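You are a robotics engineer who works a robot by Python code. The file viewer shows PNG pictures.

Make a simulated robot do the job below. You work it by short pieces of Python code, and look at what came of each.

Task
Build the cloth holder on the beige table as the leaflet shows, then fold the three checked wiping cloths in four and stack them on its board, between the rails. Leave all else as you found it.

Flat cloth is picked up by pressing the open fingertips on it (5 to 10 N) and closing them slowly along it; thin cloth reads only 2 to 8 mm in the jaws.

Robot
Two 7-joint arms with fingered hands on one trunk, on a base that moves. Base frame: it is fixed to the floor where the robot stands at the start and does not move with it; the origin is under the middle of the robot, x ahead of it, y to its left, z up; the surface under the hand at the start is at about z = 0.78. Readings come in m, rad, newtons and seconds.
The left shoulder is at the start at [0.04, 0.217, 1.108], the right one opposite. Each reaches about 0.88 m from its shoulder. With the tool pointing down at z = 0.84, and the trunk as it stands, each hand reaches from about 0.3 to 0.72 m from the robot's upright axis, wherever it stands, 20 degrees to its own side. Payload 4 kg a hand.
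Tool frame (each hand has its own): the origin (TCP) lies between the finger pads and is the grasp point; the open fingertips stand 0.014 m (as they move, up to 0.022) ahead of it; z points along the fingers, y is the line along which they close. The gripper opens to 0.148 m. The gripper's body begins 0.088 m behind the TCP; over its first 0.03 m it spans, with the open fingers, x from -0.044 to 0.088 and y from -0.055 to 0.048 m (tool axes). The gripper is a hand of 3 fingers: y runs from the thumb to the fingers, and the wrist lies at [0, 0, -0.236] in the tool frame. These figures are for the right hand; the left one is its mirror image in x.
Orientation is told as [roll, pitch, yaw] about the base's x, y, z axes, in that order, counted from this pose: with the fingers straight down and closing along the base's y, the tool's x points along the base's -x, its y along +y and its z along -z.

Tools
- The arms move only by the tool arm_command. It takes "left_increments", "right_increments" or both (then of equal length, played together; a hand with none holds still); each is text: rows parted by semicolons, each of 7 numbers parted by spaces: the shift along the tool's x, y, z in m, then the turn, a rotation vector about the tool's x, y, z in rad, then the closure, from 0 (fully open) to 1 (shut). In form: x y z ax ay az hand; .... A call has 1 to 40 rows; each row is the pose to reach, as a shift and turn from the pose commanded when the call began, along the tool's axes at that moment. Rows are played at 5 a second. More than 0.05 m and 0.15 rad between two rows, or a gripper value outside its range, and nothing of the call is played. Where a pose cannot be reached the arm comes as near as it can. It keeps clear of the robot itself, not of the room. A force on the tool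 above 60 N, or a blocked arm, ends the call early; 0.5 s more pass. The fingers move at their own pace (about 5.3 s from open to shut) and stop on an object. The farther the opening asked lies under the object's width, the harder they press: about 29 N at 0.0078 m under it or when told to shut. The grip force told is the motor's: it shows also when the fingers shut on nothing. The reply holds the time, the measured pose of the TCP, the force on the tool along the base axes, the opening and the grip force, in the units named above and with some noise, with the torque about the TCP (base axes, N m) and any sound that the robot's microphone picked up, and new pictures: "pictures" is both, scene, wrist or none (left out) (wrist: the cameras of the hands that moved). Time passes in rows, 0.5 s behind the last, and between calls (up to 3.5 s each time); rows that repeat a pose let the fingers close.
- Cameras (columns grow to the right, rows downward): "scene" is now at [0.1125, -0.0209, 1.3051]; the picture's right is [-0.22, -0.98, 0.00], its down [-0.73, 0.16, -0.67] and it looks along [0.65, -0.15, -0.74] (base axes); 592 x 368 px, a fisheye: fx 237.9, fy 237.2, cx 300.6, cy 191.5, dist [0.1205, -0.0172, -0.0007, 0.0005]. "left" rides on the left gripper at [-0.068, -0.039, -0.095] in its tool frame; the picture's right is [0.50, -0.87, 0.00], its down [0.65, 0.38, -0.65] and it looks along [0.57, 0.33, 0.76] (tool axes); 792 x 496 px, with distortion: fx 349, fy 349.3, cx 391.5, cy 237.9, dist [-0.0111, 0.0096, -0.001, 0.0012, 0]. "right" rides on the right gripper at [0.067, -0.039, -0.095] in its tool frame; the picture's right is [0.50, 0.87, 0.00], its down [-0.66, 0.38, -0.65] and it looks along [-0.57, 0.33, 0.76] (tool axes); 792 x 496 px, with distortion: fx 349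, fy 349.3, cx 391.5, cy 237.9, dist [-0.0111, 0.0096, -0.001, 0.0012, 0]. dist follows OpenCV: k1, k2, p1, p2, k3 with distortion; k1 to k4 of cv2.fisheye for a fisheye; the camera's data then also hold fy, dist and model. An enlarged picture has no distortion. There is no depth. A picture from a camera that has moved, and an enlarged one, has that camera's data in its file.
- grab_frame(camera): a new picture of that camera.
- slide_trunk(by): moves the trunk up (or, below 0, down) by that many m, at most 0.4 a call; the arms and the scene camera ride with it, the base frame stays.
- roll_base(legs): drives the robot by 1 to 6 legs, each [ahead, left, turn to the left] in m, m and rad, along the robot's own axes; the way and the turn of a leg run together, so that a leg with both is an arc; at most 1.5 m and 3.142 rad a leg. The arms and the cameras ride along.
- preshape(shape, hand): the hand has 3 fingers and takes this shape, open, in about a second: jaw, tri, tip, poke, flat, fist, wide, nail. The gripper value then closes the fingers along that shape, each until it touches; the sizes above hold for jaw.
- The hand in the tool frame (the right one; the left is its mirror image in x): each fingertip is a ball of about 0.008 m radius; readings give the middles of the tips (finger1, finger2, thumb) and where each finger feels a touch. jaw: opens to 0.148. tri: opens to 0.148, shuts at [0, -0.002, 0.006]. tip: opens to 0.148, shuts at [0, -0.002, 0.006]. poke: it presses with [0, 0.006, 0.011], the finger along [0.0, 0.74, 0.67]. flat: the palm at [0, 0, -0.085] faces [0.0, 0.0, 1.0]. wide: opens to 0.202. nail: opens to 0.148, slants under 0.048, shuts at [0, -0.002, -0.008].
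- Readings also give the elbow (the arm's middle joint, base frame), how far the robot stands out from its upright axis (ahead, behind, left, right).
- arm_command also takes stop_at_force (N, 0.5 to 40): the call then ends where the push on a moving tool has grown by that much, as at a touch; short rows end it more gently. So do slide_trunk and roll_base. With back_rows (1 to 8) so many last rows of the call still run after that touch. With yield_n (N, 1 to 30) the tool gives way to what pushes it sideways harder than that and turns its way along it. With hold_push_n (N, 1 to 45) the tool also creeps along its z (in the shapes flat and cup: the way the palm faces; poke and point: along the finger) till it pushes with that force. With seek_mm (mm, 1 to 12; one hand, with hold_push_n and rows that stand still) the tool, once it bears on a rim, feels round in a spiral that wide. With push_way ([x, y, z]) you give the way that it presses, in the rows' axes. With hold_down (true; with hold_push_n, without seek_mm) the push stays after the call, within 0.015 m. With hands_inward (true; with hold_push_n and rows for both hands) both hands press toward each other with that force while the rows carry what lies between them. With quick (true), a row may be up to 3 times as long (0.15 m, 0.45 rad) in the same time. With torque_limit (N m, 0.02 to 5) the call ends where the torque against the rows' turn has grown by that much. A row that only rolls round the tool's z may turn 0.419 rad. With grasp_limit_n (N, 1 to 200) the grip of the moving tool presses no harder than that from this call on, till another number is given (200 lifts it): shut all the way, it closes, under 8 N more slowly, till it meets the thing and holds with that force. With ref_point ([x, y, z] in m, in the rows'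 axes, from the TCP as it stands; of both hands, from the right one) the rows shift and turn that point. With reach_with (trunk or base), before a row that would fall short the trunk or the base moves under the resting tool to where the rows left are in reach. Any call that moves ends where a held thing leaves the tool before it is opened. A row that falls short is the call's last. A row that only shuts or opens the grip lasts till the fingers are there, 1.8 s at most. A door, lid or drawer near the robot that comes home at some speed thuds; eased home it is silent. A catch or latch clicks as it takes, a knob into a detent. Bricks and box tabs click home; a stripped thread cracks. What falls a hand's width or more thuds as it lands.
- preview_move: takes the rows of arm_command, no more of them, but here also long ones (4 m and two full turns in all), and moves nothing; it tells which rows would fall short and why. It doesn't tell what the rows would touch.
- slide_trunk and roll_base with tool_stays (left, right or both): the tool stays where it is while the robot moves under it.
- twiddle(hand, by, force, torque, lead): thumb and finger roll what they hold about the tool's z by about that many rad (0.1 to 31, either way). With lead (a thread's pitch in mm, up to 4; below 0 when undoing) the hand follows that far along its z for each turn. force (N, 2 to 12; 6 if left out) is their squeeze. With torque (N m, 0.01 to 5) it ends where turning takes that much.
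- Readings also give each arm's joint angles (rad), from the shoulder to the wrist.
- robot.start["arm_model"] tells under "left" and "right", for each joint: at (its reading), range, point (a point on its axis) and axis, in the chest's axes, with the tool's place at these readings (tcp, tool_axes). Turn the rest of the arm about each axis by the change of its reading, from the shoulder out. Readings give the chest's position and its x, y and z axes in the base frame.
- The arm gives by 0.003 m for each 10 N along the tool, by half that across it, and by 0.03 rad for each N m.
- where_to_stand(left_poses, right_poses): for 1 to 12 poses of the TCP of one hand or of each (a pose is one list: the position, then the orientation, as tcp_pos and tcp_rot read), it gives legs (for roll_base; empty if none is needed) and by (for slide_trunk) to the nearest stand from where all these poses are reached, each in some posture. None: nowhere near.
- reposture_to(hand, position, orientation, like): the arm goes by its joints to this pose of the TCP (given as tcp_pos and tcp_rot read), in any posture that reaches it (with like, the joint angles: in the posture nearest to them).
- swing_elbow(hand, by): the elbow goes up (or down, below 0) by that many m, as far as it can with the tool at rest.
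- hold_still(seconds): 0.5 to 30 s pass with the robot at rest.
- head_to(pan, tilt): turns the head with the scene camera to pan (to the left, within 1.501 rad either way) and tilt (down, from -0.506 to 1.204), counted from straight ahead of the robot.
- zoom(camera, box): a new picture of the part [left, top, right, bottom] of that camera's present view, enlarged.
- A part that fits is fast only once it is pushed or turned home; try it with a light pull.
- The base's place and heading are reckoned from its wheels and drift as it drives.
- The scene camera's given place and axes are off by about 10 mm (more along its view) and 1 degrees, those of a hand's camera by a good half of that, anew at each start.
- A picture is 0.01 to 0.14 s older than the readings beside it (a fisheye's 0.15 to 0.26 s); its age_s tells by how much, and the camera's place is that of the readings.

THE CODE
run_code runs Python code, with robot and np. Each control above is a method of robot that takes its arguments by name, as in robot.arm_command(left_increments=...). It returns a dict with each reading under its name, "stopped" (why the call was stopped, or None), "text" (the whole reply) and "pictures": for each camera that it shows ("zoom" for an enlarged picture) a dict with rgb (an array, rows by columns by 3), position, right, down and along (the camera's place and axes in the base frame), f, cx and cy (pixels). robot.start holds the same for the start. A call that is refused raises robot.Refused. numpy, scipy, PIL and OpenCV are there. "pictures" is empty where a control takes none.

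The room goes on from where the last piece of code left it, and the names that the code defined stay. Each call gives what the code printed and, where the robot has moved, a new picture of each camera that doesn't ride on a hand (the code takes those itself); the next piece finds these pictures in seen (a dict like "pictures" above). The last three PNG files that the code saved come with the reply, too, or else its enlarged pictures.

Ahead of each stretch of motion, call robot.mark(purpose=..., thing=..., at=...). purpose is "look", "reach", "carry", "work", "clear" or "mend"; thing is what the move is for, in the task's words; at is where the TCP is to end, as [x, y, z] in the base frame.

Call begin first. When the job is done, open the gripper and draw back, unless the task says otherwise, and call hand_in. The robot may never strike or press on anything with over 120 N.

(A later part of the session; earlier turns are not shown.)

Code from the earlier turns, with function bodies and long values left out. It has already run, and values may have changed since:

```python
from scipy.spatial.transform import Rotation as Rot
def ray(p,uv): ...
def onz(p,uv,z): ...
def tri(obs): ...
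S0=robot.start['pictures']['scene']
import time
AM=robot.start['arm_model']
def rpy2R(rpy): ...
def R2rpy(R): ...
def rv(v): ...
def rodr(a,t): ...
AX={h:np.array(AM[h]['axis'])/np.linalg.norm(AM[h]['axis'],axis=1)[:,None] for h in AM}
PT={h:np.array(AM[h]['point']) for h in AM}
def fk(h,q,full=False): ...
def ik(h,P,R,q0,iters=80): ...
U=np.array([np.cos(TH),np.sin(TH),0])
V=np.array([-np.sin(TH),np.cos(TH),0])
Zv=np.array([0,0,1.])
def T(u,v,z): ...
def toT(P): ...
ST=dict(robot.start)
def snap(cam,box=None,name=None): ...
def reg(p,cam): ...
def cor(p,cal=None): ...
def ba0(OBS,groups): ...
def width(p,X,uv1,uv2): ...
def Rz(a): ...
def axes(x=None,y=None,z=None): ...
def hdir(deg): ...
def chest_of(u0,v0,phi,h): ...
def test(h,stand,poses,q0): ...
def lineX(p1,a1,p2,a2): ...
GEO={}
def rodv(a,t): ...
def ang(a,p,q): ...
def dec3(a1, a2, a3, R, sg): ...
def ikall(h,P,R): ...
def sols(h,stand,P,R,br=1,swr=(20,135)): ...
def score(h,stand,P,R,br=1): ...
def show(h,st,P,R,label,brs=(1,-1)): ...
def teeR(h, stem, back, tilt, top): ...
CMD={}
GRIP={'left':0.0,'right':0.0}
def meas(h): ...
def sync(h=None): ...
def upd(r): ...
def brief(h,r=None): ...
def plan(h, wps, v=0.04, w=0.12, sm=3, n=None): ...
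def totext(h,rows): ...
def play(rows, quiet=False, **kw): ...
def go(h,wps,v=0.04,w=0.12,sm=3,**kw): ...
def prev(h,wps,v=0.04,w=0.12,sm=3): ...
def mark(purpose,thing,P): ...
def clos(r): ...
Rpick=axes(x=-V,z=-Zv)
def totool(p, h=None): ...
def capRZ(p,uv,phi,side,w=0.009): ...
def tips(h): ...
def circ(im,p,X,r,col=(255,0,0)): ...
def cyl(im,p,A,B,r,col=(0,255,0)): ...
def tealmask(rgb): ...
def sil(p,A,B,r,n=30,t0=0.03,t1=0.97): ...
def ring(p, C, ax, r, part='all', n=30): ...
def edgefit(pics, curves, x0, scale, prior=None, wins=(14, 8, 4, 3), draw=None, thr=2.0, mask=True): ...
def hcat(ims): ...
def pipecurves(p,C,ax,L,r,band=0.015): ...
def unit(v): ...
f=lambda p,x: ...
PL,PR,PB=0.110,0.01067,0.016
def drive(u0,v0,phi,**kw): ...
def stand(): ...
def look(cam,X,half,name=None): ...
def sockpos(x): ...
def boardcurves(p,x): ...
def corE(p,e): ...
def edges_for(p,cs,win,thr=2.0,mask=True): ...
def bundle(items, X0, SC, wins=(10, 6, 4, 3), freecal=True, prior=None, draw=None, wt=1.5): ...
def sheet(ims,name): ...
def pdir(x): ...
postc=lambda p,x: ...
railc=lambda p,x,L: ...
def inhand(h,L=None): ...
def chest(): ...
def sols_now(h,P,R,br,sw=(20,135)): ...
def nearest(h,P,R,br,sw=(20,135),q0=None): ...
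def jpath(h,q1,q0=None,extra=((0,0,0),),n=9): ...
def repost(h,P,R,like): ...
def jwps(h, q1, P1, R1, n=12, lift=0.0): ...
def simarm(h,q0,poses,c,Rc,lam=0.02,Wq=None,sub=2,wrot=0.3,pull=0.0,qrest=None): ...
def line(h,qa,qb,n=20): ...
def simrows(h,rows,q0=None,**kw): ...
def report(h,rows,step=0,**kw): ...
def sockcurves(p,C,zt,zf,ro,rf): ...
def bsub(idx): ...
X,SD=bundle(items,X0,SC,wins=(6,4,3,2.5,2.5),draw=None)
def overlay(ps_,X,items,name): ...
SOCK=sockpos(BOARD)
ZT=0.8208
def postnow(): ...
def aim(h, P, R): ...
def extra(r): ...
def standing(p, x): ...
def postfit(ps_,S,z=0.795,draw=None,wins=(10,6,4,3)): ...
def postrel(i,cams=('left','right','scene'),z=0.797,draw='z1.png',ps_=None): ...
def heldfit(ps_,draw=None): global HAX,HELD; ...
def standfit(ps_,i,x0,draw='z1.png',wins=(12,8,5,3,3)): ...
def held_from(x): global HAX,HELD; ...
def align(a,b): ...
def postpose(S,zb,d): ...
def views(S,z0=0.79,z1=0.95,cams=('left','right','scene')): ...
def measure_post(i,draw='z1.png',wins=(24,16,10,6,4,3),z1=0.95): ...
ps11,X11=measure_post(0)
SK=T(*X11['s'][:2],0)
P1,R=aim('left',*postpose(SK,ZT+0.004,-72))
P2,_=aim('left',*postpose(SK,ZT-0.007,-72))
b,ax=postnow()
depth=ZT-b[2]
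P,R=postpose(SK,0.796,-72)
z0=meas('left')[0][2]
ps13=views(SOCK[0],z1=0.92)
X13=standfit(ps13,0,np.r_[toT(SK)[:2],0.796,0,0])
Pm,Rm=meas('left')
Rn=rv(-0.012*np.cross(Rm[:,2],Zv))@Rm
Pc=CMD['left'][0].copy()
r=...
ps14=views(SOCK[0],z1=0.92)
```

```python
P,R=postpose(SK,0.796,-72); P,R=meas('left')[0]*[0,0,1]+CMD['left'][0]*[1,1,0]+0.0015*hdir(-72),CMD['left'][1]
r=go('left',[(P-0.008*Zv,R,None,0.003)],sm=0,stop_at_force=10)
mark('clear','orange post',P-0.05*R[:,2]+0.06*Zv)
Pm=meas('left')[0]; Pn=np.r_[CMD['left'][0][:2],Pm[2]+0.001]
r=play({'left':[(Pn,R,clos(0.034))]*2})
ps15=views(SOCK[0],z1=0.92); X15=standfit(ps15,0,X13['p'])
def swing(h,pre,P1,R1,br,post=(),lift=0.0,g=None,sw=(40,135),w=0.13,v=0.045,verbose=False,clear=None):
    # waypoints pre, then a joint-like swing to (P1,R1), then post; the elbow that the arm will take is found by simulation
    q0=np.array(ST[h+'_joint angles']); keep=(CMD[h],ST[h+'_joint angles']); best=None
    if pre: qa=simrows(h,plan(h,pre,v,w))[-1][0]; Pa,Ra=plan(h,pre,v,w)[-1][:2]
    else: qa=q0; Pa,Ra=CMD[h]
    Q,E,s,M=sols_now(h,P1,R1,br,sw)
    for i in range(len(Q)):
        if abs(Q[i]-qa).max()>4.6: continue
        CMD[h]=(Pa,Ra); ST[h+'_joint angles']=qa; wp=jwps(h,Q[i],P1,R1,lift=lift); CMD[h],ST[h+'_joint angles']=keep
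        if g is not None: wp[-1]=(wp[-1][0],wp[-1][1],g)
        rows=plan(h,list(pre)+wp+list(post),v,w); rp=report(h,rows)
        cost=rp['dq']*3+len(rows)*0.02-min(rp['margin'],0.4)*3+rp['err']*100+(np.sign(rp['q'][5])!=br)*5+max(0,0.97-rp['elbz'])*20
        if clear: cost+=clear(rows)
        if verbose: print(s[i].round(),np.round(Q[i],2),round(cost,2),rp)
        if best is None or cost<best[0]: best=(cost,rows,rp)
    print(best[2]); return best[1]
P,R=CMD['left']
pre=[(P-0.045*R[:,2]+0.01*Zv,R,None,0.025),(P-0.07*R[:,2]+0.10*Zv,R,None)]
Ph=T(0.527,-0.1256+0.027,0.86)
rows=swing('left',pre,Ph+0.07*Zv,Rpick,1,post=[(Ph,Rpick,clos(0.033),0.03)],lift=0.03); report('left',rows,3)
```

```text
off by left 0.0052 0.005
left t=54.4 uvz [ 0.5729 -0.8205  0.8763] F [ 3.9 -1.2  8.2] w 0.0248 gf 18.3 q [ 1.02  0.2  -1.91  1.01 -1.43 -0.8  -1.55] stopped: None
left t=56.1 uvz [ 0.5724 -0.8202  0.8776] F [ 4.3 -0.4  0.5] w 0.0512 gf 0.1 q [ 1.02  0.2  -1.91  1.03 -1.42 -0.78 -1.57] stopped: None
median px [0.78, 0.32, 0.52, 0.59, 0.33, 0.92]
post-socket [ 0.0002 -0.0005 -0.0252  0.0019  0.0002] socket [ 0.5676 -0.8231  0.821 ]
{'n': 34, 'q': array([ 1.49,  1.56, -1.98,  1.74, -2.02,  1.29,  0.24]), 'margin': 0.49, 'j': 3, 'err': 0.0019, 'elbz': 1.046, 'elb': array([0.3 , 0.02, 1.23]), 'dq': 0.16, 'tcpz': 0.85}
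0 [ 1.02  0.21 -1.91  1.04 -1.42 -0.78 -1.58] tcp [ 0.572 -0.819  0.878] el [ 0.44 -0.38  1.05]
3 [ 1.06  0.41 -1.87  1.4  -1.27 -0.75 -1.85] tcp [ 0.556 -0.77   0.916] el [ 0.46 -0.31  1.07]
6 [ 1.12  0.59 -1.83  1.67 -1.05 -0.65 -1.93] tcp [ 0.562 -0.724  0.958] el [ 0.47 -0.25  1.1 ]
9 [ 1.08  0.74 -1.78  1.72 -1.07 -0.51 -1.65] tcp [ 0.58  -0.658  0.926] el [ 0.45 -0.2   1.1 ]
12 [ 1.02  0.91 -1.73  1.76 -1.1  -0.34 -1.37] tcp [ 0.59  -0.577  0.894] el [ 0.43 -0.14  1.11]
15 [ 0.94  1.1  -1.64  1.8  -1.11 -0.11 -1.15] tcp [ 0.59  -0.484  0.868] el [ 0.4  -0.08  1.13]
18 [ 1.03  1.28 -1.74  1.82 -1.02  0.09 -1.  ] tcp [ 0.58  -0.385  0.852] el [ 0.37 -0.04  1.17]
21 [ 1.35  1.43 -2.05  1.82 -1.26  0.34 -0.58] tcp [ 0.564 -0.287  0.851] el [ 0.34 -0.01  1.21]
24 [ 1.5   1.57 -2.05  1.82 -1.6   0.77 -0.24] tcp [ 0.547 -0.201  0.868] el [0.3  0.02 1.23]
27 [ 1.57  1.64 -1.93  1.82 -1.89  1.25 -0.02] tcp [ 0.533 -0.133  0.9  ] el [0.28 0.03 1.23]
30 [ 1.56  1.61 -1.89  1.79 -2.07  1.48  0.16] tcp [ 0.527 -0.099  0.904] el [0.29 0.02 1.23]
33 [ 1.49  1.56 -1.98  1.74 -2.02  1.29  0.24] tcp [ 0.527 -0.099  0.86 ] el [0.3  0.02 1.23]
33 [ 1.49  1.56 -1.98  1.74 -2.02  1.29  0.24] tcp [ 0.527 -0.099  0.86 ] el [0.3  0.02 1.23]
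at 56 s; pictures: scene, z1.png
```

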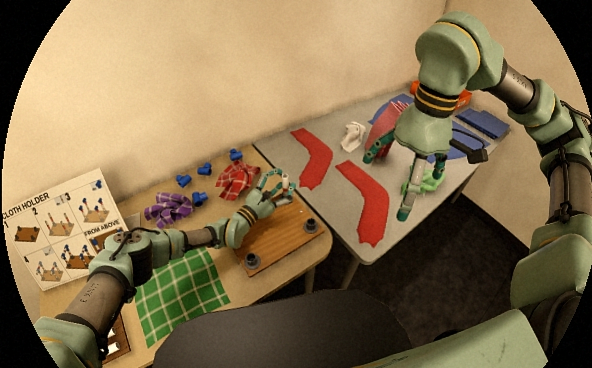

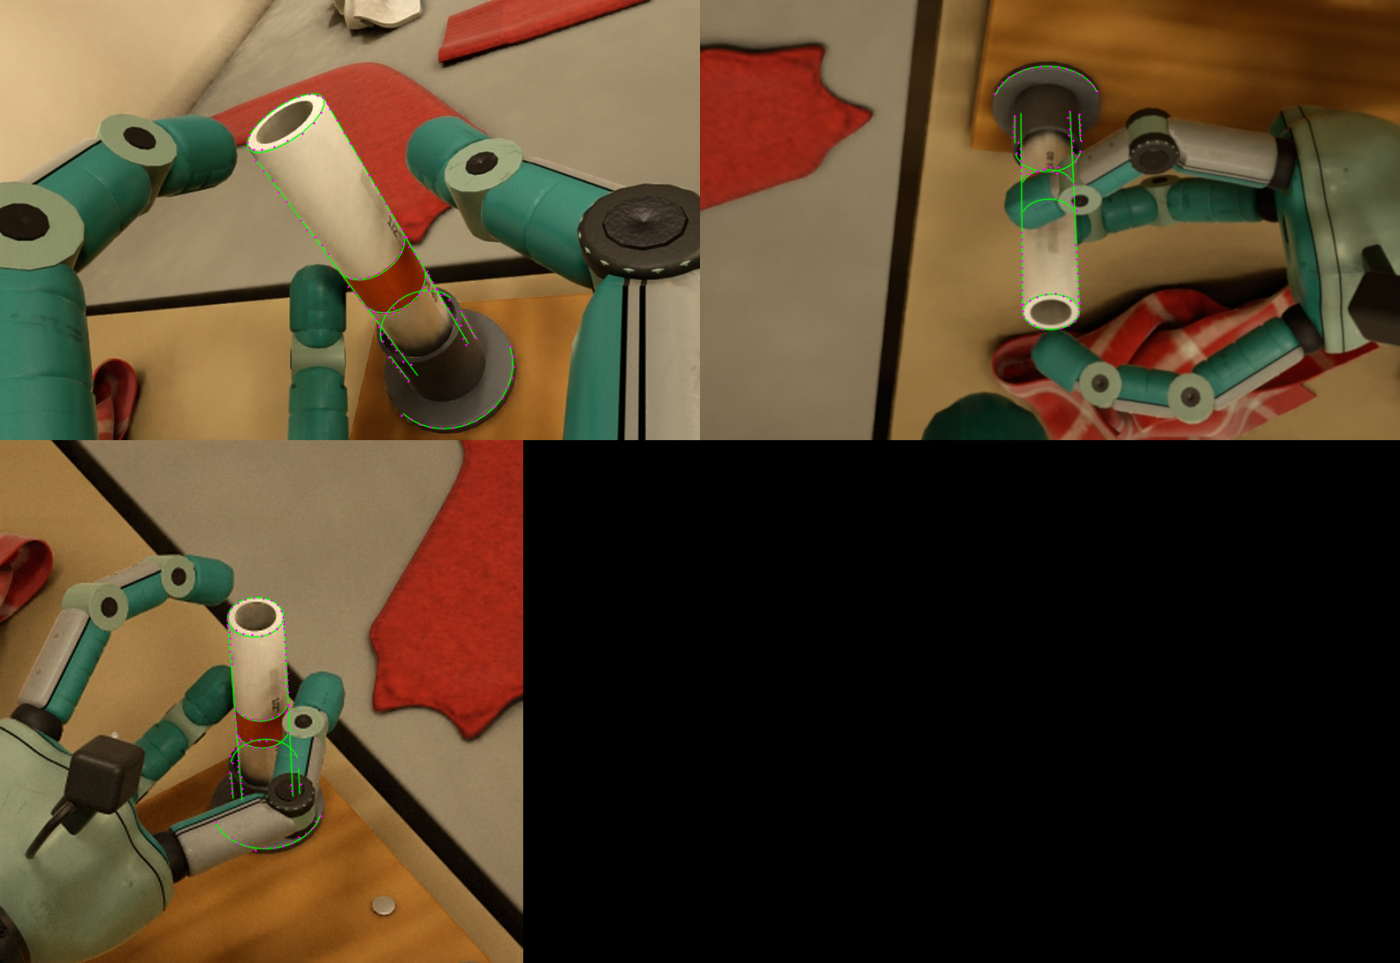

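```python
sc=snap('scene')
for n,o in dict(BR=[(S0,(299,158)),(sc,(141,257))],TR=[(S0,(289,62)),(sc,(108,170))]).items():
    X_,e=tri([(cor(p),uv) for p,uv in o]); print(n,toT(X_),e)
print(toT(onz(cor(S0),[(299,158),(175,182)],0.78)))
def spheres(h,P,R,g,el=None,held=()):
    sx=1 if h=='right' else -1; r=0.008+0.074*(1-g); S=[((0,0,-0.11),0.052,'palm'),((0,0,-0.17),0.042,'neck'),((0,0,-0.236),0.057,'wrist'),((sx*0.075,-0.043,-0.105),0.027,'cam')]
    for a in (30,150,-90):
        e=np.array([np.cos(np.radians(a)),np.sin(np.radians(a)),0]); S+=[(e*(0.052+0.2*r)+[0,0,-0.045],0.012,'pip'),(e*(0.026+0.66*r)+[0,0,-0.013],0.01,'dip'),(e*r+[0,0,0.006],0.009,'tip')]
    S+=list(held); C=[P+R@np.array(c,float) for c,_,_ in S]; rr=[s[1] for s in S]; nm=[s[2] for s in S]
    if el is not None:
        W=P-0.236*R[:,2]
        for t,r_ in ((0,0.07),(0.3,0.058),(0.55,0.048),(0.78,0.052)): C.append(el+(W-el)*t); rr.append(r_); nm.append('arm%.1f'%t)
    return np.array(C),np.array(rr),nm
def sdbox(X,lo,hi):
    d=np.maximum(np.array(lo)-X,X-np.array(hi)); return np.linalg.norm(np.maximum(d,0),axis=1)+np.minimum(d.max(1),0)
def sdcap(X,A,B,r):
    A=np.array(A);B=np.array(B); t=np.clip((X-A)@(B-A)/((B-A)@(B-A)),0,1); return np.linalg.norm(X-A-t[:,None]*(B-A),axis=1)-r
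OBST={'table':lambda X:sdbox(X,(0.327,-0.87,0.5),(0.95,0.14,0.78)),'grey':lambda X:sdbox(X,(0.23,-1.9,0.5),(0.95,-0.87,0.785)),'wall':lambda X:0.94-X[:,0],
 'leaflet':lambda X:np.linalg.norm(np.maximum(np.c_[(0.635+0.1*(X[:,1]+0.31)+0.25*(X[:,2]-0.78)-X[:,0])*0.96,-0.32-X[:,1],X[:,2]-1.09],0),axis=1),
 'rack':lambda X:sdbox(X,(0.375,-0.2,0.7),(0.555,0.078,0.811)),'board':lambda X:sdbox(X,(0.395,-0.857,0.7),(0.6,-0.582,0.793)),
 'heaps':lambda X:sdbox(X,(0.69,-0.83,0.7),(0.92,-0.34,0.825))}
TOPS=[0.906,0.821,0.821,0.821]
for i in range(4): OBST['post%d'%i]=(lambda i:lambda X:sdcap(X,toT(SOCK[i]+0.79*Zv),toT(SOCK[i]+(TOPS[i]-0.005)*Zv),0.014))(i)
def clearance(h,rows,held=(),skip=(),first=0,last=None,sim=True):
    o=simrows(h,rows) if sim else None; oh='right' if h=='left' else 'left'; Co,ro,_=spheres(oh,*CMD[oh],GRIP[oh],np.array(ST[oh+'_elbow'])); out={}
    for i in range(first,len(rows) if last is None else last):
        P,R,g=rows[i]; C,rr,nm=spheres(h,P,R,g,o[i][2] if sim else None,held); Xt=toT(C)
        ds={k:f(Xt)-rr for k,f in OBST.items() if k not in skip}; ds['other']=(np.linalg.norm(C[:,None]-Co[None],axis=2)-ro[None]).min(1)-rr
        for k,d in ds.items():
            j=int(np.argmin(d))
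            if k not in out or d[j]<out[k][0]: out[k]=(round(float(d[j]),3),i,nm[j])
    return {k:v for k,v in sorted(out.items(),key=lambda kv:kv[1][0]) if v[0]<0.06}
def jwps(h,q1,P1,R1,n=12,lift=0.0):
    c,Rc=chest(); q0=np.array(ST[h+'_joint angles']); P0,R0=CMD[h]; out=[]; lift=Zv*lift if np.isscalar(lift) else np.array(lift)
    F=[fk(h,q0+(q1-q0)*t) for t in np.linspace(0,1,n+1)]; F=[(c+Rc@p,Rc@r) for p,r in F]
    d0=P0-F[0][0]; d1=P1-F[-1][0]; e0=Rot.from_matrix(R0@F[0][1].T).as_rotvec(); e1=Rot.from_matrix(R1@F[-1][1].T).as_rotvec()
    for i in range(1,n+1):
        t=i/n; out.append((F[i][0]+d0*(1-t)+d1*t+lift*np.sin(np.pi*t),rv(e0*(1-t)+e1*t)@F[i][1],None))
    return out
rows=swing('left',pre,Ph+0.07*Zv,Rpick,1,post=[(Ph,Rpick,clos(0.033),0.03)],lift=T(-0.05,0,0.10)); report('left',rows,3); print(clearance('left',rows,first=2))
print(robot.preview_move(left_increments=totext('left',rows))['text'])
```

```text
BR [ 0.648  -0.3067  0.7787] [0.001036995034630492, 0.0010369950346305855]
TR [ 0.8024 -0.3508  1.0324] [0.00974601142106753, 0.009746011421067536]
[[ 0.6481 -0.3062  0.78  ]
 [ 0.7227  0.0944  0.78  ]]
{'n': 36, 'q': array([ 2.07,  1.55, -2.57,  1.74,  1.84, -1.27, -2.19]), 'margin': 0.0, 'j': 3, 'err': 0.0115, 'elbz': 1.046, 'elb': array([0.3 , 0.02, 1.23]), 'dq': 0.77, 'tcpz': 0.86}
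0 [ 1.02  0.21 -1.91  1.04 -1.42 -0.78 -1.58] tcp [ 0.572 -0.819  0.878] el [ 0.44 -0.38  1.05]
3 [ 1.06  0.4  -1.87  1.39 -1.27 -0.75 -1.84] tcp [ 0.556 -0.771  0.914] el [ 0.45 -0.31  1.06]
6 [ 1.18  0.57 -1.84  1.74 -0.99 -0.62 -2.01] tcp [ 0.536 -0.746  0.988] el [ 0.47 -0.26  1.11]
9 [ 1.29  0.7  -1.86  1.92 -0.77 -0.45 -1.92] tcp [ 0.517 -0.708  1.007] el [ 0.48 -0.22  1.15]
12 [ 1.49  0.86 -2.03  2.05 -0.49 -0.3  -1.86] tcp [ 0.519 -0.636  1.   ] el [ 0.47 -0.17  1.21]
15 [ 1.79  0.97 -2.37  2.1  -0.24 -0.17 -1.82] tcp [ 0.53  -0.544  0.975] el [ 0.45 -0.12  1.27]
18 [ 1.97  1.11 -2.57  2.11  1.12 -0.21 -2.92] tcp [ 0.541 -0.445  0.948] el [ 0.42 -0.08  1.29]
21 [ 2.06  1.3  -2.57  2.09  1.6  -0.61 -3.  ] tcp [ 0.546 -0.347  0.928] el [ 0.37 -0.03  1.28]
24 [ 2.15  1.45 -2.56  1.99  1.83 -0.97 -2.86] tcp [ 0.545 -0.257  0.918] el [0.33 0.   1.25]
27 [ 2.25  1.57 -2.55  1.91  1.89 -1.31 -2.54] tcp [ 0.539 -0.179  0.917] el [0.3  0.02 1.23]
30 [ 2.27  1.65 -2.48  1.85  1.95 -1.6  -2.18] tcp [ 0.53  -0.119  0.926] el [0.28 0.03 1.22]
33 [ 2.15  1.59 -2.57  1.76  1.87 -1.37 -2.16] tcp [ 0.527 -0.099  0.876] el [0.29 0.02 1.23]
35 [ 2.07  1.55 -2.57  1.74  1.84 -1.27 -2.19] tcp [ 0.527 -0.099  0.86 ] el [0.3  0.02 1.23]
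{'post0': (0.014, 2, 'tip'), 'board': (0.031, 2, 'pip'), 'post3': (0.032, 2, 'wrist'), 'post2': (0.033, 2, 'neck'), 'rack': (0.034, 35, 'tip'), 'table': (0.044, 2, 'pip'), 'leaflet': (0.056, 22, 'cam')}
every row is in reach
left fingertips at the last pose, as now bent (base frame): [[0.513, 0.046, 0.854], [0.526, -0.011, 0.854], [0.569, 0.029, 0.854]]
at 56 s; pictures: scene
```

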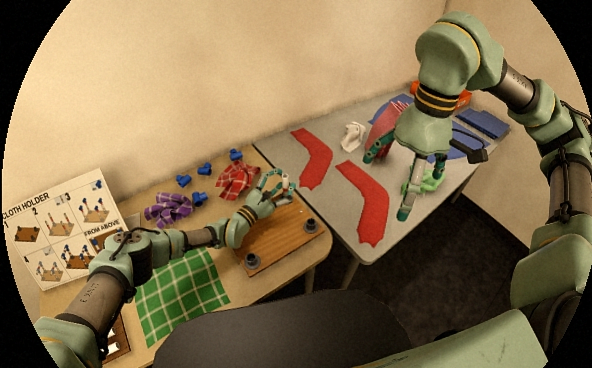

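```python
def cross3(a,b): return np.stack([a[...,1]*b[...,2]-a[...,2]*b[...,1],a[...,2]*b[...,0]-a[...,0]*b[...,2],a[...,0]*b[...,1]-a[...,1]*b[...,0]],-1)
KM={h:np.array([[[0,-a[2],a[1]],[a[2],0,-a[0]],[-a[1],a[0],0]] for a in AX[h]]) for h in AM}; KK={h:KM[h]@KM[h] for h in AM}
def fkb(h,Q):
    # batch forward kinematics
    B=len(Q); R=np.tile(np.eye(3),(B,1,1)); t=np.zeros((B,3)); pts=np.zeros((B,7,3)); axs=np.zeros((B,7,3)); D=Q-GEO[h]['at']
    for i in range(7):
        p=PT[h][i]; pts[:,i]=R@p+t; axs[:,i]=R@AX[h][i]
        R=R@(np.eye(3)+np.sin(D[:,i])[:,None,None]*KM[h][i]+(1-np.cos(D[:,i]))[:,None,None]*KK[h][i]); t=pts[:,i]-R@p
    return R@np.array(AM[h]['tcp'])+t,R@GEO[h]['Rt'],pts,axs
def nullb(P,pts,axs):
    J=np.concatenate([cross3(axs,P[:,None]-pts),0.3*axs],2); return np.linalg.svd(J)[0][:,:,-1]
def jplan(h,qa,Pa,Ra,P1,R1,br,g=0.7,held=(),want=0.05,N=20,sw=(50,130),skip=(),seed=0,iters=25,B=160,pick=None,elb=0.97):
    c,Rc=chest(); rng=np.random.default_rng(seed); Q,E,s,M=sols_now(h,P1,R1,br,sw)
    ok=abs(Q-qa).max(1)<4.7
    if pick: ok&=pick(Q)
    Q=Q[ok]; M=M[ok]; q1=Q[np.argmin(((Q-qa)**2).sum(1)-6*np.minimum(M,0.5))]
    p0,r0=fk(h,qa); d0=Pa-(c+Rc@p0); C0,rr,nm=spheres(h,np.zeros(3),np.eye(3),g,None,held); rr=np.r_[rr,0.07,0.058,0.048,0.052]
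    oh='right' if h=='left' else 'left'; Co,ro,_=spheres(oh,*CMD[oh],GRIP[oh],np.array(ST[oh+'_elbow'])); lo,hi=GEO[h]['lo'],GEO[h]['hi']
    ts=np.linspace(0,1,N+1); Pl=Rc.T@(P1-c); Rl=Rc.T@R1
    def run(Z):
        q=np.tile(qa,(len(Z),1)); qs=[]; Ps=[];Rs=[];Es=[]
        P,R,pts,axs=fkb(h,q); qr0=q.copy()
        for k in range(1,N+1):
            t=ts[k]; qr=qa+(q1-qa)*t+Z[:,:7]*np.sin(np.pi*t)+Z[:,7:14]*np.sin(2*np.pi*t)+Z[:,14:21]*t
            for j in range(2):
                n=nullb(P,pts,axs); d=(qr-qr0)/2; q=q+d-n*(n*d).sum(1)[:,None]; P,R,pts,axs=fkb(h,q)
            qr0=qr; qs.append(q);Ps.append(P);Rs.append(R);Es.append(pts[:,3])
        return [np.stack(x,1) for x in (qs,Ps,Rs,Es)]
    def costs(Z):
        qs,Ps,Rs,Es=run(Z); ep=Pl-Ps[:,-1]; er=Rot.from_matrix(Rl@np.swapaxes(Rs[:,-1],1,2)).as_rotvec()
        Pw=Ps@Rc.T+c+d0; Rw=Rc@Rs; Ew=Es@Rc.T+c; Ww=Pw-0.236*Rw[...,2]
        C=np.concatenate([Pw[:,:,None]+np.einsum('bnij,kj->bnki',Rw,C0)]+[(Ew+(Ww-Ew)*t)[:,:,None] for t in (0,0.3,0.55,0.78)],2); sh=C.shape[:3]; Cf=C.reshape(-1,3); Xt=toT(Cf)
        d=np.min([f(Xt) for k,f in OBST.items() if k not in skip],0)
        d=np.minimum(d,(np.linalg.norm(Cf[:,None]-Co[None,[0,2,3,6,9,12,13,15]],axis=2)-ro[[0,2,3,6,9,12,13,15]]).min(1)-0.02)
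        Cl=(Cf-c)@Rc; dt=np.linalg.norm(np.c_[np.maximum(abs(Cl[:,0]-0.03)-0.11,0),np.maximum(abs(Cl[:,1])-0.09,0)],axis=1)-0.10+np.clip(Cl[:,2]+0.2,0,0.15)*0.5
        d=(np.minimum(d,dt+0.02).reshape(sh)-rr).min(2)
        m=np.minimum(qs-lo,hi-qs).min(2); dq=np.diff(np.concatenate([np.tile(qa,(len(Z),1,1)),qs],1),axis=1); dP=np.diff(np.concatenate([np.tile(p0,(len(Z),1,1)),Ps],1),axis=1)
        res=np.concatenate([ep*150,er*40,np.maximum(want-d,0)*120,np.maximum(0.3-m,0)*8,np.maximum(elb-Ew[...,2],0)*40,np.maximum(0.45-qs[:,:,3],0)*8,dq.reshape(len(Z),-1)*1.2,dP.reshape(len(Z),-1)*5,np.maximum(0.35-br*qs[:,-1:,5],0)*20,Z*0.1],1)
        return res,d
    z=np.zeros(21); lam=0.3
    for it in range(iters):
        r_,_=costs(np.vstack([z,z+np.eye(21)*1e-3])); J=(r_[1:]-r_[0]).T/1e-3; H=J.T@J; gr=J.T@r_[0]
        cand=np.array([z]+[z-k*np.linalg.solve(H+l*np.eye(21),gr) for l in (0.01,1,30,1000) for k in (1,0.4,0.1)])
        cc=(costs(cand)[0]**2).sum(1); i=int(np.argmin(cc)); z=cand[i]
        if cc[0]-cc[i]<1e-3: break
    qs,Ps,Rs,Es=[x[0] for x in run(z[None])]; Pw=Ps@Rc.T+c; Rw=Rc@Rs
    d1=P1-Pw[-1]; e0=Rot.from_matrix(Ra@(Rc@r0).T).as_rotvec(); e1=Rot.from_matrix(R1@Rw[-1].T).as_rotvec()
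    print('jplan cost %.1f end err %.4f %.3f clear %.3f'%(cc[i],np.linalg.norm(d1),np.linalg.norm(e1),costs(z[None])[1].min()),np.round(qs[-1],2))
    return [(Pw[k]+d0*(1-t)+d1*t,rv(e0*(1-t)+e1*t)@Rw[k],None) for k,t in enumerate(ts[1:])]
def swing(h,pre,P1,R1,br,post=(),g=None,w=0.13,v=0.045,**kw):
    if pre: r0=plan(h,pre,v,w); qa=simrows(h,r0)[-1][0]; Pa,Ra,ga=r0[-1]
    else: qa=np.array(ST[h+'_joint angles']); Pa,Ra=CMD[h]; ga=GRIP[h]
    wp=jplan(h,qa,Pa,Ra,P1,R1,br,g=min(ga,g if g is not None else 1),**kw)
    if g is not None: wp=[(P,R,ga+(g-ga)*(k+1)/len(wp)) for k,(P,R,_) in enumerate(wp)]
    rows=plan(h,list(pre)+wp+list(post),v,w); print(report(h,rows)); return rows
def robust(h,rows):
    q0=np.array(ST[h+'_joint angles']); P,R,pts,axs=fkb(h,q0[None]); n=nullb(P,pts,axs)[0]
    for k,lam,sub in ((0.12,0.02,2),(-0.12,0.02,2),(0,0.005,3),(0,0.05,3)):
        rp=report(h,rows,q0=q0+k*n,lam=lam,sub=sub); print('  ',k,lam,rp['q'],rp['margin'],rp['j'],rp['err'],rp['elbz'],rp['dq'])
t0=time.time()
rows=swing('left',pre,Ph+0.05*Zv,Rpick,1,post=[(Ph,Rpick,None,0.03)],g=clos(0.033)); report('left',rows,3); print(clearance('left',rows,first=4)); robust('left',rows); print(time.time()-t0)
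```

```text
jplan cost 1.6 end err 0.0001 0.000 clear 0.050 [ 1.32  1.6  -1.65  1.79 -2.06  1.48  0.16]
{'n': 34, 'q': array([ 1.45,  1.56, -1.93,  1.74, -2.02,  1.29,  0.24]), 'margin': 0.54, 'j': 4, 'err': 0.0027, 'elbz': 1.046, 'elb': array([0.3 , 0.02, 1.23]), 'dq': 0.18, 'tcpz': 0.86}
0 [ 1.02  0.21 -1.91  1.04 -1.42 -0.78 -1.58] tcp [ 0.572 -0.819  0.878] el [ 0.44 -0.38  1.05]
3 [ 1.06  0.4  -1.87  1.39 -1.28 -0.75 -1.84] tcp [ 0.556 -0.771  0.913] el [ 0.45 -0.31  1.06]
6 [ 1.15  0.62 -1.85  1.7  -1.12 -0.62 -1.89] tcp [ 0.557 -0.715  0.964] el [ 0.47 -0.24  1.11]
9 [ 1.13  0.84 -1.83  1.81 -1.24 -0.46 -1.53] tcp [ 0.566 -0.628  0.945] el [ 0.45 -0.17  1.12]
12 [ 1.12  1.07 -1.81  1.9  -1.32 -0.3  -1.2 ] tcp [ 0.572 -0.531  0.931] el [ 0.42 -0.09  1.15]
15 [ 1.12  1.3  -1.79  1.97 -1.34 -0.09 -0.97] tcp [ 0.573 -0.431  0.919] el [ 0.37 -0.03  1.18]
18 [ 1.34  1.45 -1.97  1.97 -1.47  0.18 -0.68] tcp [ 0.569 -0.344  0.906] el [ 0.33 -0.    1.22]
21 [ 1.43  1.54 -1.97  1.95 -1.67  0.55 -0.4 ] tcp [ 0.561 -0.271  0.895] el [0.31 0.01 1.23]
24 [ 1.48  1.58 -1.93  1.9  -1.82  0.9  -0.2 ] tcp [ 0.552 -0.205  0.891] el [0.3  0.02 1.23]
27 [ 1.51  1.6  -1.88  1.85 -1.96  1.22 -0.01] tcp [ 0.54  -0.146  0.897] el [0.29 0.02 1.23]
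30 [ 1.51  1.6  -1.86  1.79 -2.06  1.44  0.16] tcp [ 0.528 -0.101  0.899] el [0.29 0.02 1.23]
33 [ 1.45  1.56 -1.93  1.74 -2.02  1.29  0.24] tcp [ 0.527 -0.099  0.86 ] el [0.3  0.02 1.23]
33 [ 1.45  1.56 -1.93  1.74 -2.02  1.29  0.24] tcp [ 0.527 -0.099  0.86 ] el [0.3  0.02 1.23]
{'rack': (0.034, 33, 'tip'), 'post0': (0.044, 4, 'tip'), 'leaflet': (0.051, 17, 'dip'), 'post2': (0.057, 8, 'pip')}
   0.12 0.02 [ 1.53  1.56 -2.01  1.74 -2.02  1.28  0.24] 0.51 3 0.0024 1.053 0.16
   -0.12 0.02 [ 1.49  1.56 -1.97  1.74 -2.02  1.29  0.24] 0.55 4 0.0036 1.038 0.23
   0 0.005 [ 2.02  1.55 -2.52  1.74 -2.01  1.27  0.24] 0.0 3 0.0003 1.046 0.32
   0 0.05 [ 1.37  1.56 -1.86  1.74 -2.02  1.29  0.24] 0.54 4 0.0053 1.046 0.18
1.3329088687896729
at 56 s; pictures: none, as the robot has not moved
```

```python
def run(h,rows,**kw):
    t=robot.preview_move(**{h+'_increments':totext(h,rows if len(rows)<=40 else rows[1::2]+[rows[-1]])})['text']
    if 'every row' not in t: print(t); raise RuntimeError('not in reach')
    r=play({h:rows},**kw); print('elbow',np.round(toT(ST[h+'_elbow']),3)); return r
mark('reach','orange post',Ph-0.057*Zv)
r=run('left',rows)
RACK={k:X[k].copy() for k in ('P1','P2','P3','P4','R1','R2')} if 'P1' in X else None
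print(RACK is not None)
def measure_pipe(k,L=0.11,cams=('left','scene'),x0=None,draw='z1.png',wins=(30,18,10,6,4,3)):
    x0=RACK[k].copy() if x0 is None else x0; ends=[x0[:3]+s*V*L/2 for s in (1,-1)]
    ps_=[look(cm,ends,{'scene':18,'left':70,'right':60}[cm]) for cm in cams]
    X,SD=bundle([(p,['p'],lambda p,x:pipecurves(p,x[:3],pdir(x),L,PR,PB)) for p in ps_],{'p':x0},{'p':[1e-3]*3+[0.01]*2},freecal=False,draw=draw,wins=wins,prior={'p':(np.r_[x0[:2],0.7995,0,0],[0.02,0.02,0.001,0.05,0.003])})
    print(k,toT(X['p'][:3]),X['p'][3:],SD['p'],'shift',toT(X['p'][:3]-RACK[k][:3])); return X['p']
xp=measure_pipe('P3')
```

```text
left t=64.1 uvz [ 0.5277 -0.0982  0.8605] F [-0.   0.4 -0.1] w 0.0505 gf 0.0 q [ 1.32  1.55 -1.8   1.74 -2.02  1.29  0.24] stopped: None
elbow [0.305 0.016 1.228]
True
median px [0.6, 0.27]
P3 [ 0.5355 -0.1317  0.7993] [0.0031 0.0004] [0.0005 0.0005 0.0005 0.0018 0.0021] shift [ 0.0038 -0.0056 -0.0014]
at 64 s; pictures: scene, z1.png
```

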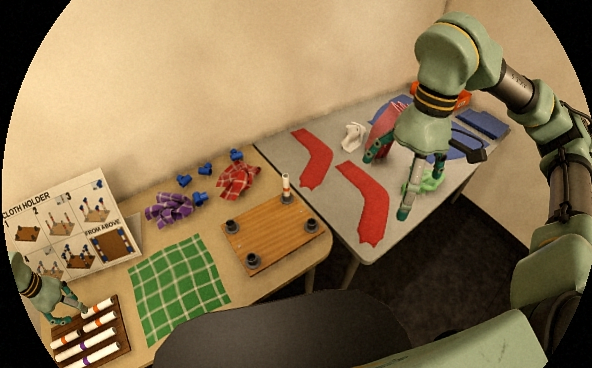

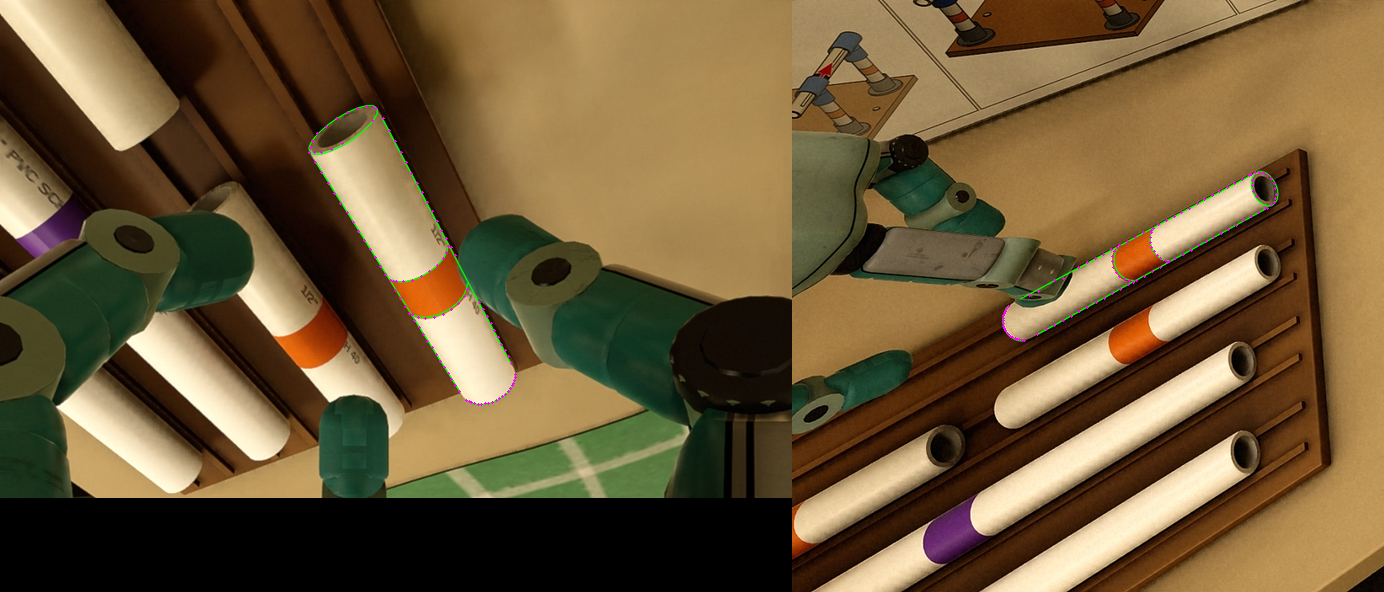

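```python
def pickpost(xp,off=0.026,L=0.11):
    c=xp[:3]; d=pdir(xp); R=axes(x=-d,z=-Zv); n=-R[:,1]
    Pg=c+off*d-0.0045*n; Pg[2]=0.8027; Pg,_=aim('left',Pg,R)
    r=go('left',[(Pg+0.025*Zv,R,None,0.012),(Pg,R,None,0.012)],sm=1,stop_at_force=6)
    if r['stopped']: raise RuntimeError('touch')
    P2=Pg-0.001*n
    r=play({'left':[(Pg,R,clos(0.028)),(P2,R,clos(0.026)),(P2,R,1.0),(P2,R,1.0)]}); print(ST['left_fingertips'],ST['left_touch'])
    return P2,R
Pg,R=pickpost(xp)
HELD=np.array([0.0265,-0.0049,0.0032]); HAX=np.array([1.,0.005,0])
def held_post(): return [(HELD+np.array([t,0,0]),0.011,'post') for t in (-0.045,0.0,0.025,0.047)]
DD=[-72,-72,-75,-88]
def plan_carry(i):
    P,R=CMD['left']; P1,R1=postpose(SOCK[i],ZT+0.05,DD[i]); P2,_=postpose(SOCK[i],ZT+0.02,DD[i])
    rows=swing('left',[(P+0.03*Zv,R,None,0.02),(P+0.09*Zv-0.015*U,R,None)],P1,R1,-1,post=[(P2,R1,None,0.02)],held=held_post(),want=0.045,sw=(80,125))
    print(clearance('left',rows,held_post(),first=5)); robust('left',rows); mark('carry','orange post',postpose(SOCK[i],0.796,DD[i])[0]); return rows
rows=plan_carry(1); report('left',rows,3)
lg=snap('left',[320,130,620,450],'z1.png')
```

```text
left t=67.2 uvz [ 0.5306 -0.1061  0.8028] F [0.1 0.6 2.2] w 0.0505 gf 0.1 q [ 1.2   1.45 -1.85  1.64 -1.97  1.09  0.33] stopped: None
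left t=68.7 uvz [ 0.53  -0.106  0.802] F [-0.   0.7  0.6] w 0.0294 gf 28.7 q [ 1.2   1.45 -1.85  1.64 -1.97  1.09  0.33] stopped: None
[[-0.0055, 0.0077, -0.0012], [0.0057, 0.0079, -0.0013], [-0.0002, -0.0206, 0.0053]] [[-0.005, 0.0041, -0.0004], [0.0055, 0.0042, -0.0014], [0.0003, -0.0172, 0.0028]]
jplan cost 2.7 end err 0.0033 0.001 clear 0.040 [ 0.94  0.32 -1.72  1.74 -0.7  -0.81 -2.61]
{'n': 36, 'q': array([ 0.28,  0.11, -0.81,  1.66, -2.77,  0.22, -1.77]), 'margin': 0.08, 'j': 5, 'err': 0.0022, 'elbz': 0.898, 'elb': array([ 0.25, -0.33,  0.9 ]), 'dq': 0.18, 'tcpz': 0.803}
{'post1': (0.008, 35, 'post'), 'rack': (0.042, 9, 'post'), 'post3': (0.042, 26, 'post'), 'board': (0.045, 35, 'post'), 'leaflet': (0.046, 13, 'cam'), 'table': (0.051, 20, 'post')}
   0.12 0.02 [ 0.28  0.11 -0.81  1.66 -2.78  0.22 -1.75] 0.06 5 0.0022 0.898 0.18
   -0.12 0.02 [ 0.28  0.11 -0.81  1.66 -2.76  0.23 -1.77] 0.08 5 0.0021 0.898 0.18
   0 0.005 [ 0.29  0.12 -0.82  1.65 -2.81  0.22 -1.71] 0.03 5 0.0002 0.899 0.16
   0 0.05 [ 0.26  0.1  -0.78  1.66 -2.67  0.24 -1.9 ] 0.17 5 0.006 0.895 0.21
0 [ 1.2   1.45 -1.85  1.64 -1.97  1.09  0.33] tcp [ 0.529 -0.106  0.803] el [0.33 0.   1.21]
3 [ 1.32  1.57 -1.77  1.79 -2.05  1.33  0.26] tcp [ 0.52  -0.108  0.871] el [0.3  0.02 1.23]
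6 [ 1.34  1.53 -1.75  1.86 -2.03  1.32  0.04] tcp [ 0.524 -0.159  0.881] el [0.31 0.01 1.23]
9 [ 1.31  1.44 -1.76  1.89 -1.97  1.19 -0.19] tcp [ 0.527 -0.225  0.867] el [ 0.34 -0.    1.22]
12 [ 1.27  1.35 -1.77  1.91 -1.89  1.02 -0.41] tcp [ 0.523 -0.294  0.854] el [ 0.36 -0.02  1.2 ]
15 [ 1.21  1.26 -1.76  1.93 -1.83  0.81 -0.64] tcp [ 0.516 -0.364  0.848] el [ 0.38 -0.04  1.19]
18 [ 1.14  1.19 -1.73  1.95 -1.77  0.57 -0.87] tcp [ 0.511 -0.431  0.854] el [ 0.39 -0.06  1.17]
21 [ 1.07  1.12 -1.69  1.95 -1.71  0.31 -1.1 ] tcp [ 0.511 -0.493  0.872] el [ 0.4  -0.08  1.15]
24 [ 1.01  1.03 -1.65  1.93 -1.75  0.05 -1.25] tcp [ 0.513 -0.555  0.901] el [ 0.41 -0.1   1.13]
27 [ 0.66  0.84 -1.21  1.89 -2.01  0.06 -1.44] tcp [ 0.508 -0.63   0.934] el [ 0.39 -0.14  1.04]
30 [ 0.39  0.4  -0.85  1.81 -2.5   0.23 -1.65] tcp [ 0.476 -0.744  0.955] el [ 0.32 -0.25  0.93]
33 [ 0.28  0.11 -0.8   1.69 -2.79  0.27 -1.77] tcp [ 0.432 -0.819  0.933] el [ 0.25 -0.34  0.9 ]
35 [ 0.28  0.11 -0.81  1.66 -2.77  0.22 -1.77] tcp [ 0.431 -0.819  0.922] el [ 0.25 -0.33  0.9 ]
at 69 s; pictures: scene, z1.png
```

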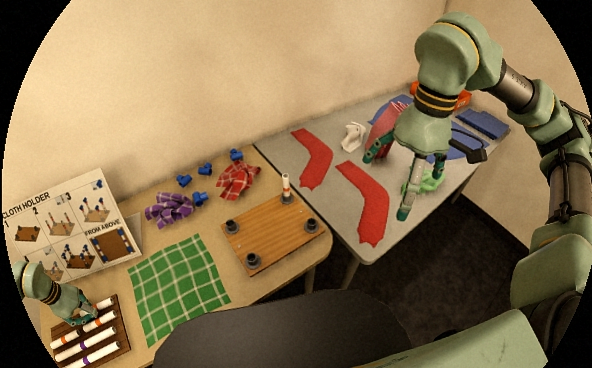

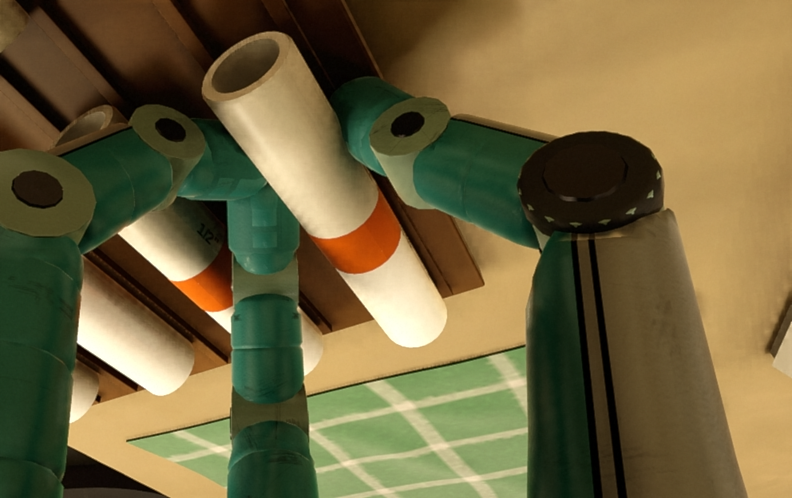

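```python
def nullsig(P,pts,axs):
    J=np.concatenate([cross3(axs,P[:,None]-pts),0.3*axs],2); u,s,_=np.linalg.svd(J); return u[:,:,-1],s[:,-1]
def jplan(h,qa,Pa,Ra,P1,R1,br,g=0.7,held=(),want=0.05,N=24,sw=(50,130),skip=(),iters=30,pick=None,elb=0.97,smin=0.055,z0=None,zmin=0.0):
    c,Rc=chest(); Q,E,s,M=sols_now(h,P1,R1,br,sw)
    ok=abs(Q-qa).max(1)<4.7
    if pick: ok&=pick(Q)
    Q=Q[ok]; M=M[ok]; q1=Q[np.argmin(((Q-qa)**2).sum(1)-6*np.minimum(M,0.5))]
    p0,r0=fk(h,qa); d0=Pa-(c+Rc@p0); C0,rr,nm=spheres(h,np.zeros(3),np.eye(3),g,None,held); rr=np.r_[rr,0.07,0.058,0.048,0.052]
    oh='right' if h=='left' else 'left'; Co,ro,_=spheres(oh,*CMD[oh],GRIP[oh],np.array(ST[oh+'_elbow'])); lo,hi=GEO[h]['lo'],GEO[h]['hi']
    ts=np.linspace(0,1,N+1); Pl=Rc.T@(P1-c); Rl=Rc.T@R1
    def run_(Z):
        q=np.tile(qa,(len(Z),1)); qs=[]; Ps=[];Rs=[];Es=[];Sg=[]
        P,R,pts,axs=fkb(h,q); qr0=q.copy()
        for k in range(1,N+1):
            t=ts[k]; qr=qa+(q1-qa)*t+Z[:,:7]*np.sin(np.pi*t)+Z[:,7:14]*np.sin(2*np.pi*t)+Z[:,14:21]*t; d=qr-qr0
            n,s1=nullsig(P,pts,axs); qm=q+(d-n*(n*d).sum(1)[:,None])/2; P,R,pts,axs=fkb(h,qm)
            n,s2=nullsig(P,pts,axs); q=q+d-n*(n*d).sum(1)[:,None]; P,R,pts,axs=fkb(h,q)
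            qr0=qr; qs.append(q);Ps.append(P);Rs.append(R);Es.append(pts[:,3]);Sg.append(np.stack([s1,s2],1))
        return [np.stack(x,1) for x in (qs,Ps,Rs,Es,Sg)]
    def costs(Z):
        qs,Ps,Rs,Es,Sg=run_(Z); ep=Pl-Ps[:,-1]; er=Rot.from_matrix(Rl@np.swapaxes(Rs[:,-1],1,2)).as_rotvec()
        Pw=Ps@Rc.T+c+d0; Rw=Rc@Rs; Ew=Es@Rc.T+c; Ww=Pw-0.236*Rw[...,2]
        C=np.concatenate([Pw[:,:,None]+np.einsum('bnij,kj->bnki',Rw,C0)]+[(Ew+(Ww-Ew)*t)[:,:,None] for t in (0,0.3,0.55,0.78)],2); sh=C.shape[:3]; Cf=C.reshape(-1,3); Xt=toT(Cf)
        d=np.min([f(Xt) for k,f in OBST.items() if k not in skip],0)
        d=np.minimum(d,(np.linalg.norm(Cf[:,None]-Co[None,[0,2,3,6,9,12,13,15]],axis=2)-ro[[0,2,3,6,9,12,13,15]]).min(1)-0.02)
        Cl=(Cf-c)@Rc; dt=np.linalg.norm(np.c_[np.maximum(abs(Cl[:,0]-0.03)-0.11,0),np.maximum(abs(Cl[:,1])-0.09,0)],axis=1)-0.10+np.clip(Cl[:,2]+0.2,0,0.15)*0.5
        d=(np.minimum(d,dt+0.02).reshape(sh)-rr).min(2)
        m=np.minimum(qs-lo,hi-qs).min(2); dq=np.diff(np.concatenate([np.tile(qa,(len(Z),1,1)),qs],1),axis=1); dP=np.diff(np.concatenate([np.tile(p0,(len(Z),1,1)),Ps],1),axis=1)
        res=np.concatenate([ep*150,er*40,np.maximum(want-d,0)*120,np.maximum(0.3-m,0)*8,np.maximum(elb-Ew[...,2],0)*40,np.maximum(zmin-Pw[...,2],0)*40,np.maximum(smin-Sg,0).reshape(len(Z),-1)*60,np.maximum(0.45-qs[:,:,3],0)*8,dq.reshape(len(Z),-1)*1.2,dP.reshape(len(Z),-1)*5,np.maximum(0.35-br*qs[:,-1:,5],0)*20,Z*0.1],1)
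        return res,d,Sg
    z=np.zeros(21) if z0 is None else np.array(z0,float)
    for it in range(iters):
        r_=costs(np.vstack([z,z+np.eye(21)*1e-3]))[0]; J=(r_[1:]-r_[0]).T/1e-3; H=J.T@J; gr=J.T@r_[0]
        cand=np.array([z]+[z-k*np.linalg.solve(H+l*np.eye(21),gr) for l in (0.01,1,30,1000) for k in (1,0.4,0.1)])
        cc=(costs(cand)[0]**2).sum(1); i=int(np.argmin(cc)); z=cand[i]
        if cc[0]-cc[i]<1e-3: break
    qs,Ps,Rs,Es,Sg=[x[0] for x in run_(z[None])]; Pw=Ps@Rc.T+c; Rw=Rc@Rs
    d1=P1-Pw[-1]-d0; e0=Rot.from_matrix(Ra@(Rc@r0).T).as_rotvec(); e1=Rot.from_matrix(R1@Rw[-1].T).as_rotvec()
    print('jplan cost %.1f end err %.4f %.3f clear %.3f sig %.3f'%(cc[i],np.linalg.norm(d1),np.linalg.norm(e1),costs(z[None])[1].min(),Sg.min()),np.round(qs[-1],2))
    return [(Pw[k]+d0+d1*t,rv(e0*(1-t)+e1*t)@Rw[k],None) for k,t in enumerate(ts[1:])]
def plan_carry(i,b5=0.6):
    P,R=CMD['left']; P1,R1=postpose(SOCK[i],ZT+0.06,DD[i]); P2,_=postpose(SOCK[i],ZT+0.02,DD[i]); z0=np.zeros(21); z0[4]=b5
    rows=swing('left',[(P+0.03*Zv,R,None,0.02),(P+0.09*Zv-0.015*U,R,None)],P1,R1,-1,post=[(P2,R1,None,0.02)],held=held_post(),want=0.048,sw=(80,125),z0=z0,zmin=0.89)
    print(clearance('left',rows,held_post(),first=5)); robust('left',rows); mark('carry','orange post',postpose(SOCK[i],0.796,DD[i])[0]); return rows
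rows=plan_carry(1); report('left',rows,3)
```

```text
jplan cost 2.0 end err 0.0029 0.000 clear 0.047 sig 0.054 [ 1.03  0.31 -1.82  1.76 -0.65 -0.91 -2.51]
{'n': 37, 'q': array([ 0.95,  0.29, -1.83,  1.65, -0.8 , -0.89, -2.42]), 'margin': 0.45, 'j': 4, 'err': 0.0019, 'elbz': 1.029, 'elb': array([ 0.43, -0.35,  1.03]), 'dq': 0.13, 'tcpz': 0.803}
{'post1': (0.008, 36, 'post'), 'board': (0.045, 36, 'post'), 'post3': (0.057, 36, 'wrist'), 'table': (0.058, 36, 'post')}
   0.12 0.02 [ 0.92  0.29 -1.79  1.66 -0.81 -0.85 -2.46] 0.45 4 0.0019 1.022 0.14
   -0.12 0.02 [ 0.98  0.28 -1.88  1.66 -0.78 -0.93 -2.38] 0.45 4 0.0019 1.037 0.14
   0 0.005 [ 0.95  0.29 -1.83  1.65 -0.8  -0.89 -2.42] 0.45 4 0.0002 1.029 0.13
   0 0.05 [ 0.96  0.29 -1.84  1.65 -0.79 -0.89 -2.41] 0.45 4 0.0007 1.03 0.13
0 [ 1.2   1.45 -1.85  1.64 -1.97  1.09  0.33] tcp [ 0.529 -0.106  0.803] el [0.33 0.   1.21]
3 [ 1.32  1.57 -1.77  1.79 -2.04  1.33  0.25] tcp [ 0.519 -0.107  0.871] el [0.3  0.02 1.23]
6 [ 1.34  1.62 -1.76  1.85 -1.83  1.29 -0.06] tcp [ 0.497 -0.151  0.891] el [0.28 0.03 1.23]
9 [ 1.34  1.62 -1.79  1.87 -1.53  1.13 -0.42] tcp [ 0.485 -0.209  0.902] el [0.28 0.03 1.23]
12 [ 1.34  1.58 -1.81  1.9  -1.22  0.97 -0.79] tcp [ 0.483 -0.277  0.925] el [0.29 0.02 1.23]
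15 [ 1.32  1.49 -1.81  1.96 -0.91  0.77 -1.15] tcp [ 0.483 -0.362  0.954] el [0.32 0.01 1.22]
18 [ 1.17  1.31 -1.7   2.03 -0.6   0.49 -1.53] tcp [ 0.473 -0.471  0.978] el [ 0.37 -0.03  1.19]
21 [ 0.93  1.02 -1.48  2.06 -0.52  0.13 -1.78] tcp [ 0.457 -0.593  0.98 ] el [ 0.41 -0.1   1.12]
24 [ 0.91  0.76 -1.53  2.01 -0.62 -0.24 -1.91] tcp [ 0.45  -0.686  0.967] el [ 0.43 -0.18  1.07]
27 [ 0.96  0.56 -1.66  1.92 -0.63 -0.55 -2.1 ] tcp [ 0.446 -0.747  0.957] el [ 0.44 -0.25  1.05]
30 [ 1.    0.42 -1.76  1.84 -0.63 -0.77 -2.33] tcp [ 0.439 -0.79   0.956] el [ 0.45 -0.3   1.05]
33 [ 1.    0.31 -1.82  1.74 -0.69 -0.9  -2.49] tcp [ 0.432 -0.819  0.95 ] el [ 0.44 -0.34  1.04]
36 [ 0.95  0.29 -1.83  1.65 -0.8  -0.89 -2.42] tcp [ 0.431 -0.819  0.922] el [ 0.43 -0.35  1.03]
36 [ 0.95  0.29 -1.83  1.65 -0.8  -0.89 -2.42] tcp [ 0.431 -0.819  0.922] el [ 0.43 -0.35  1.03]
at 69 s; pictures: none, as the robot has not moved
```

```python
r=run('left',rows)
psA,XA=measure_post(1,z1=0.96)
```

```text
left t=76.8 uvz [ 0.4315 -0.8211  0.9219] F [ 4.2 -0.5  0.8] w 0.0294 gf 29.2 q [ 0.95  0.29 -1.82  1.66 -0.79 -0.88 -2.43] stopped: None
elbow [ 0.43  -0.346  1.03 ]
median px [0.44, 0.47, 0.55, 0.35, 0.48, 0.79]
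post-socket [-0.0011 -0.0012  0.02   -0.0348  0.0368] socket [ 0.4277 -0.8236  0.8208]
at 77 s; pictures: scene, z1.png
```

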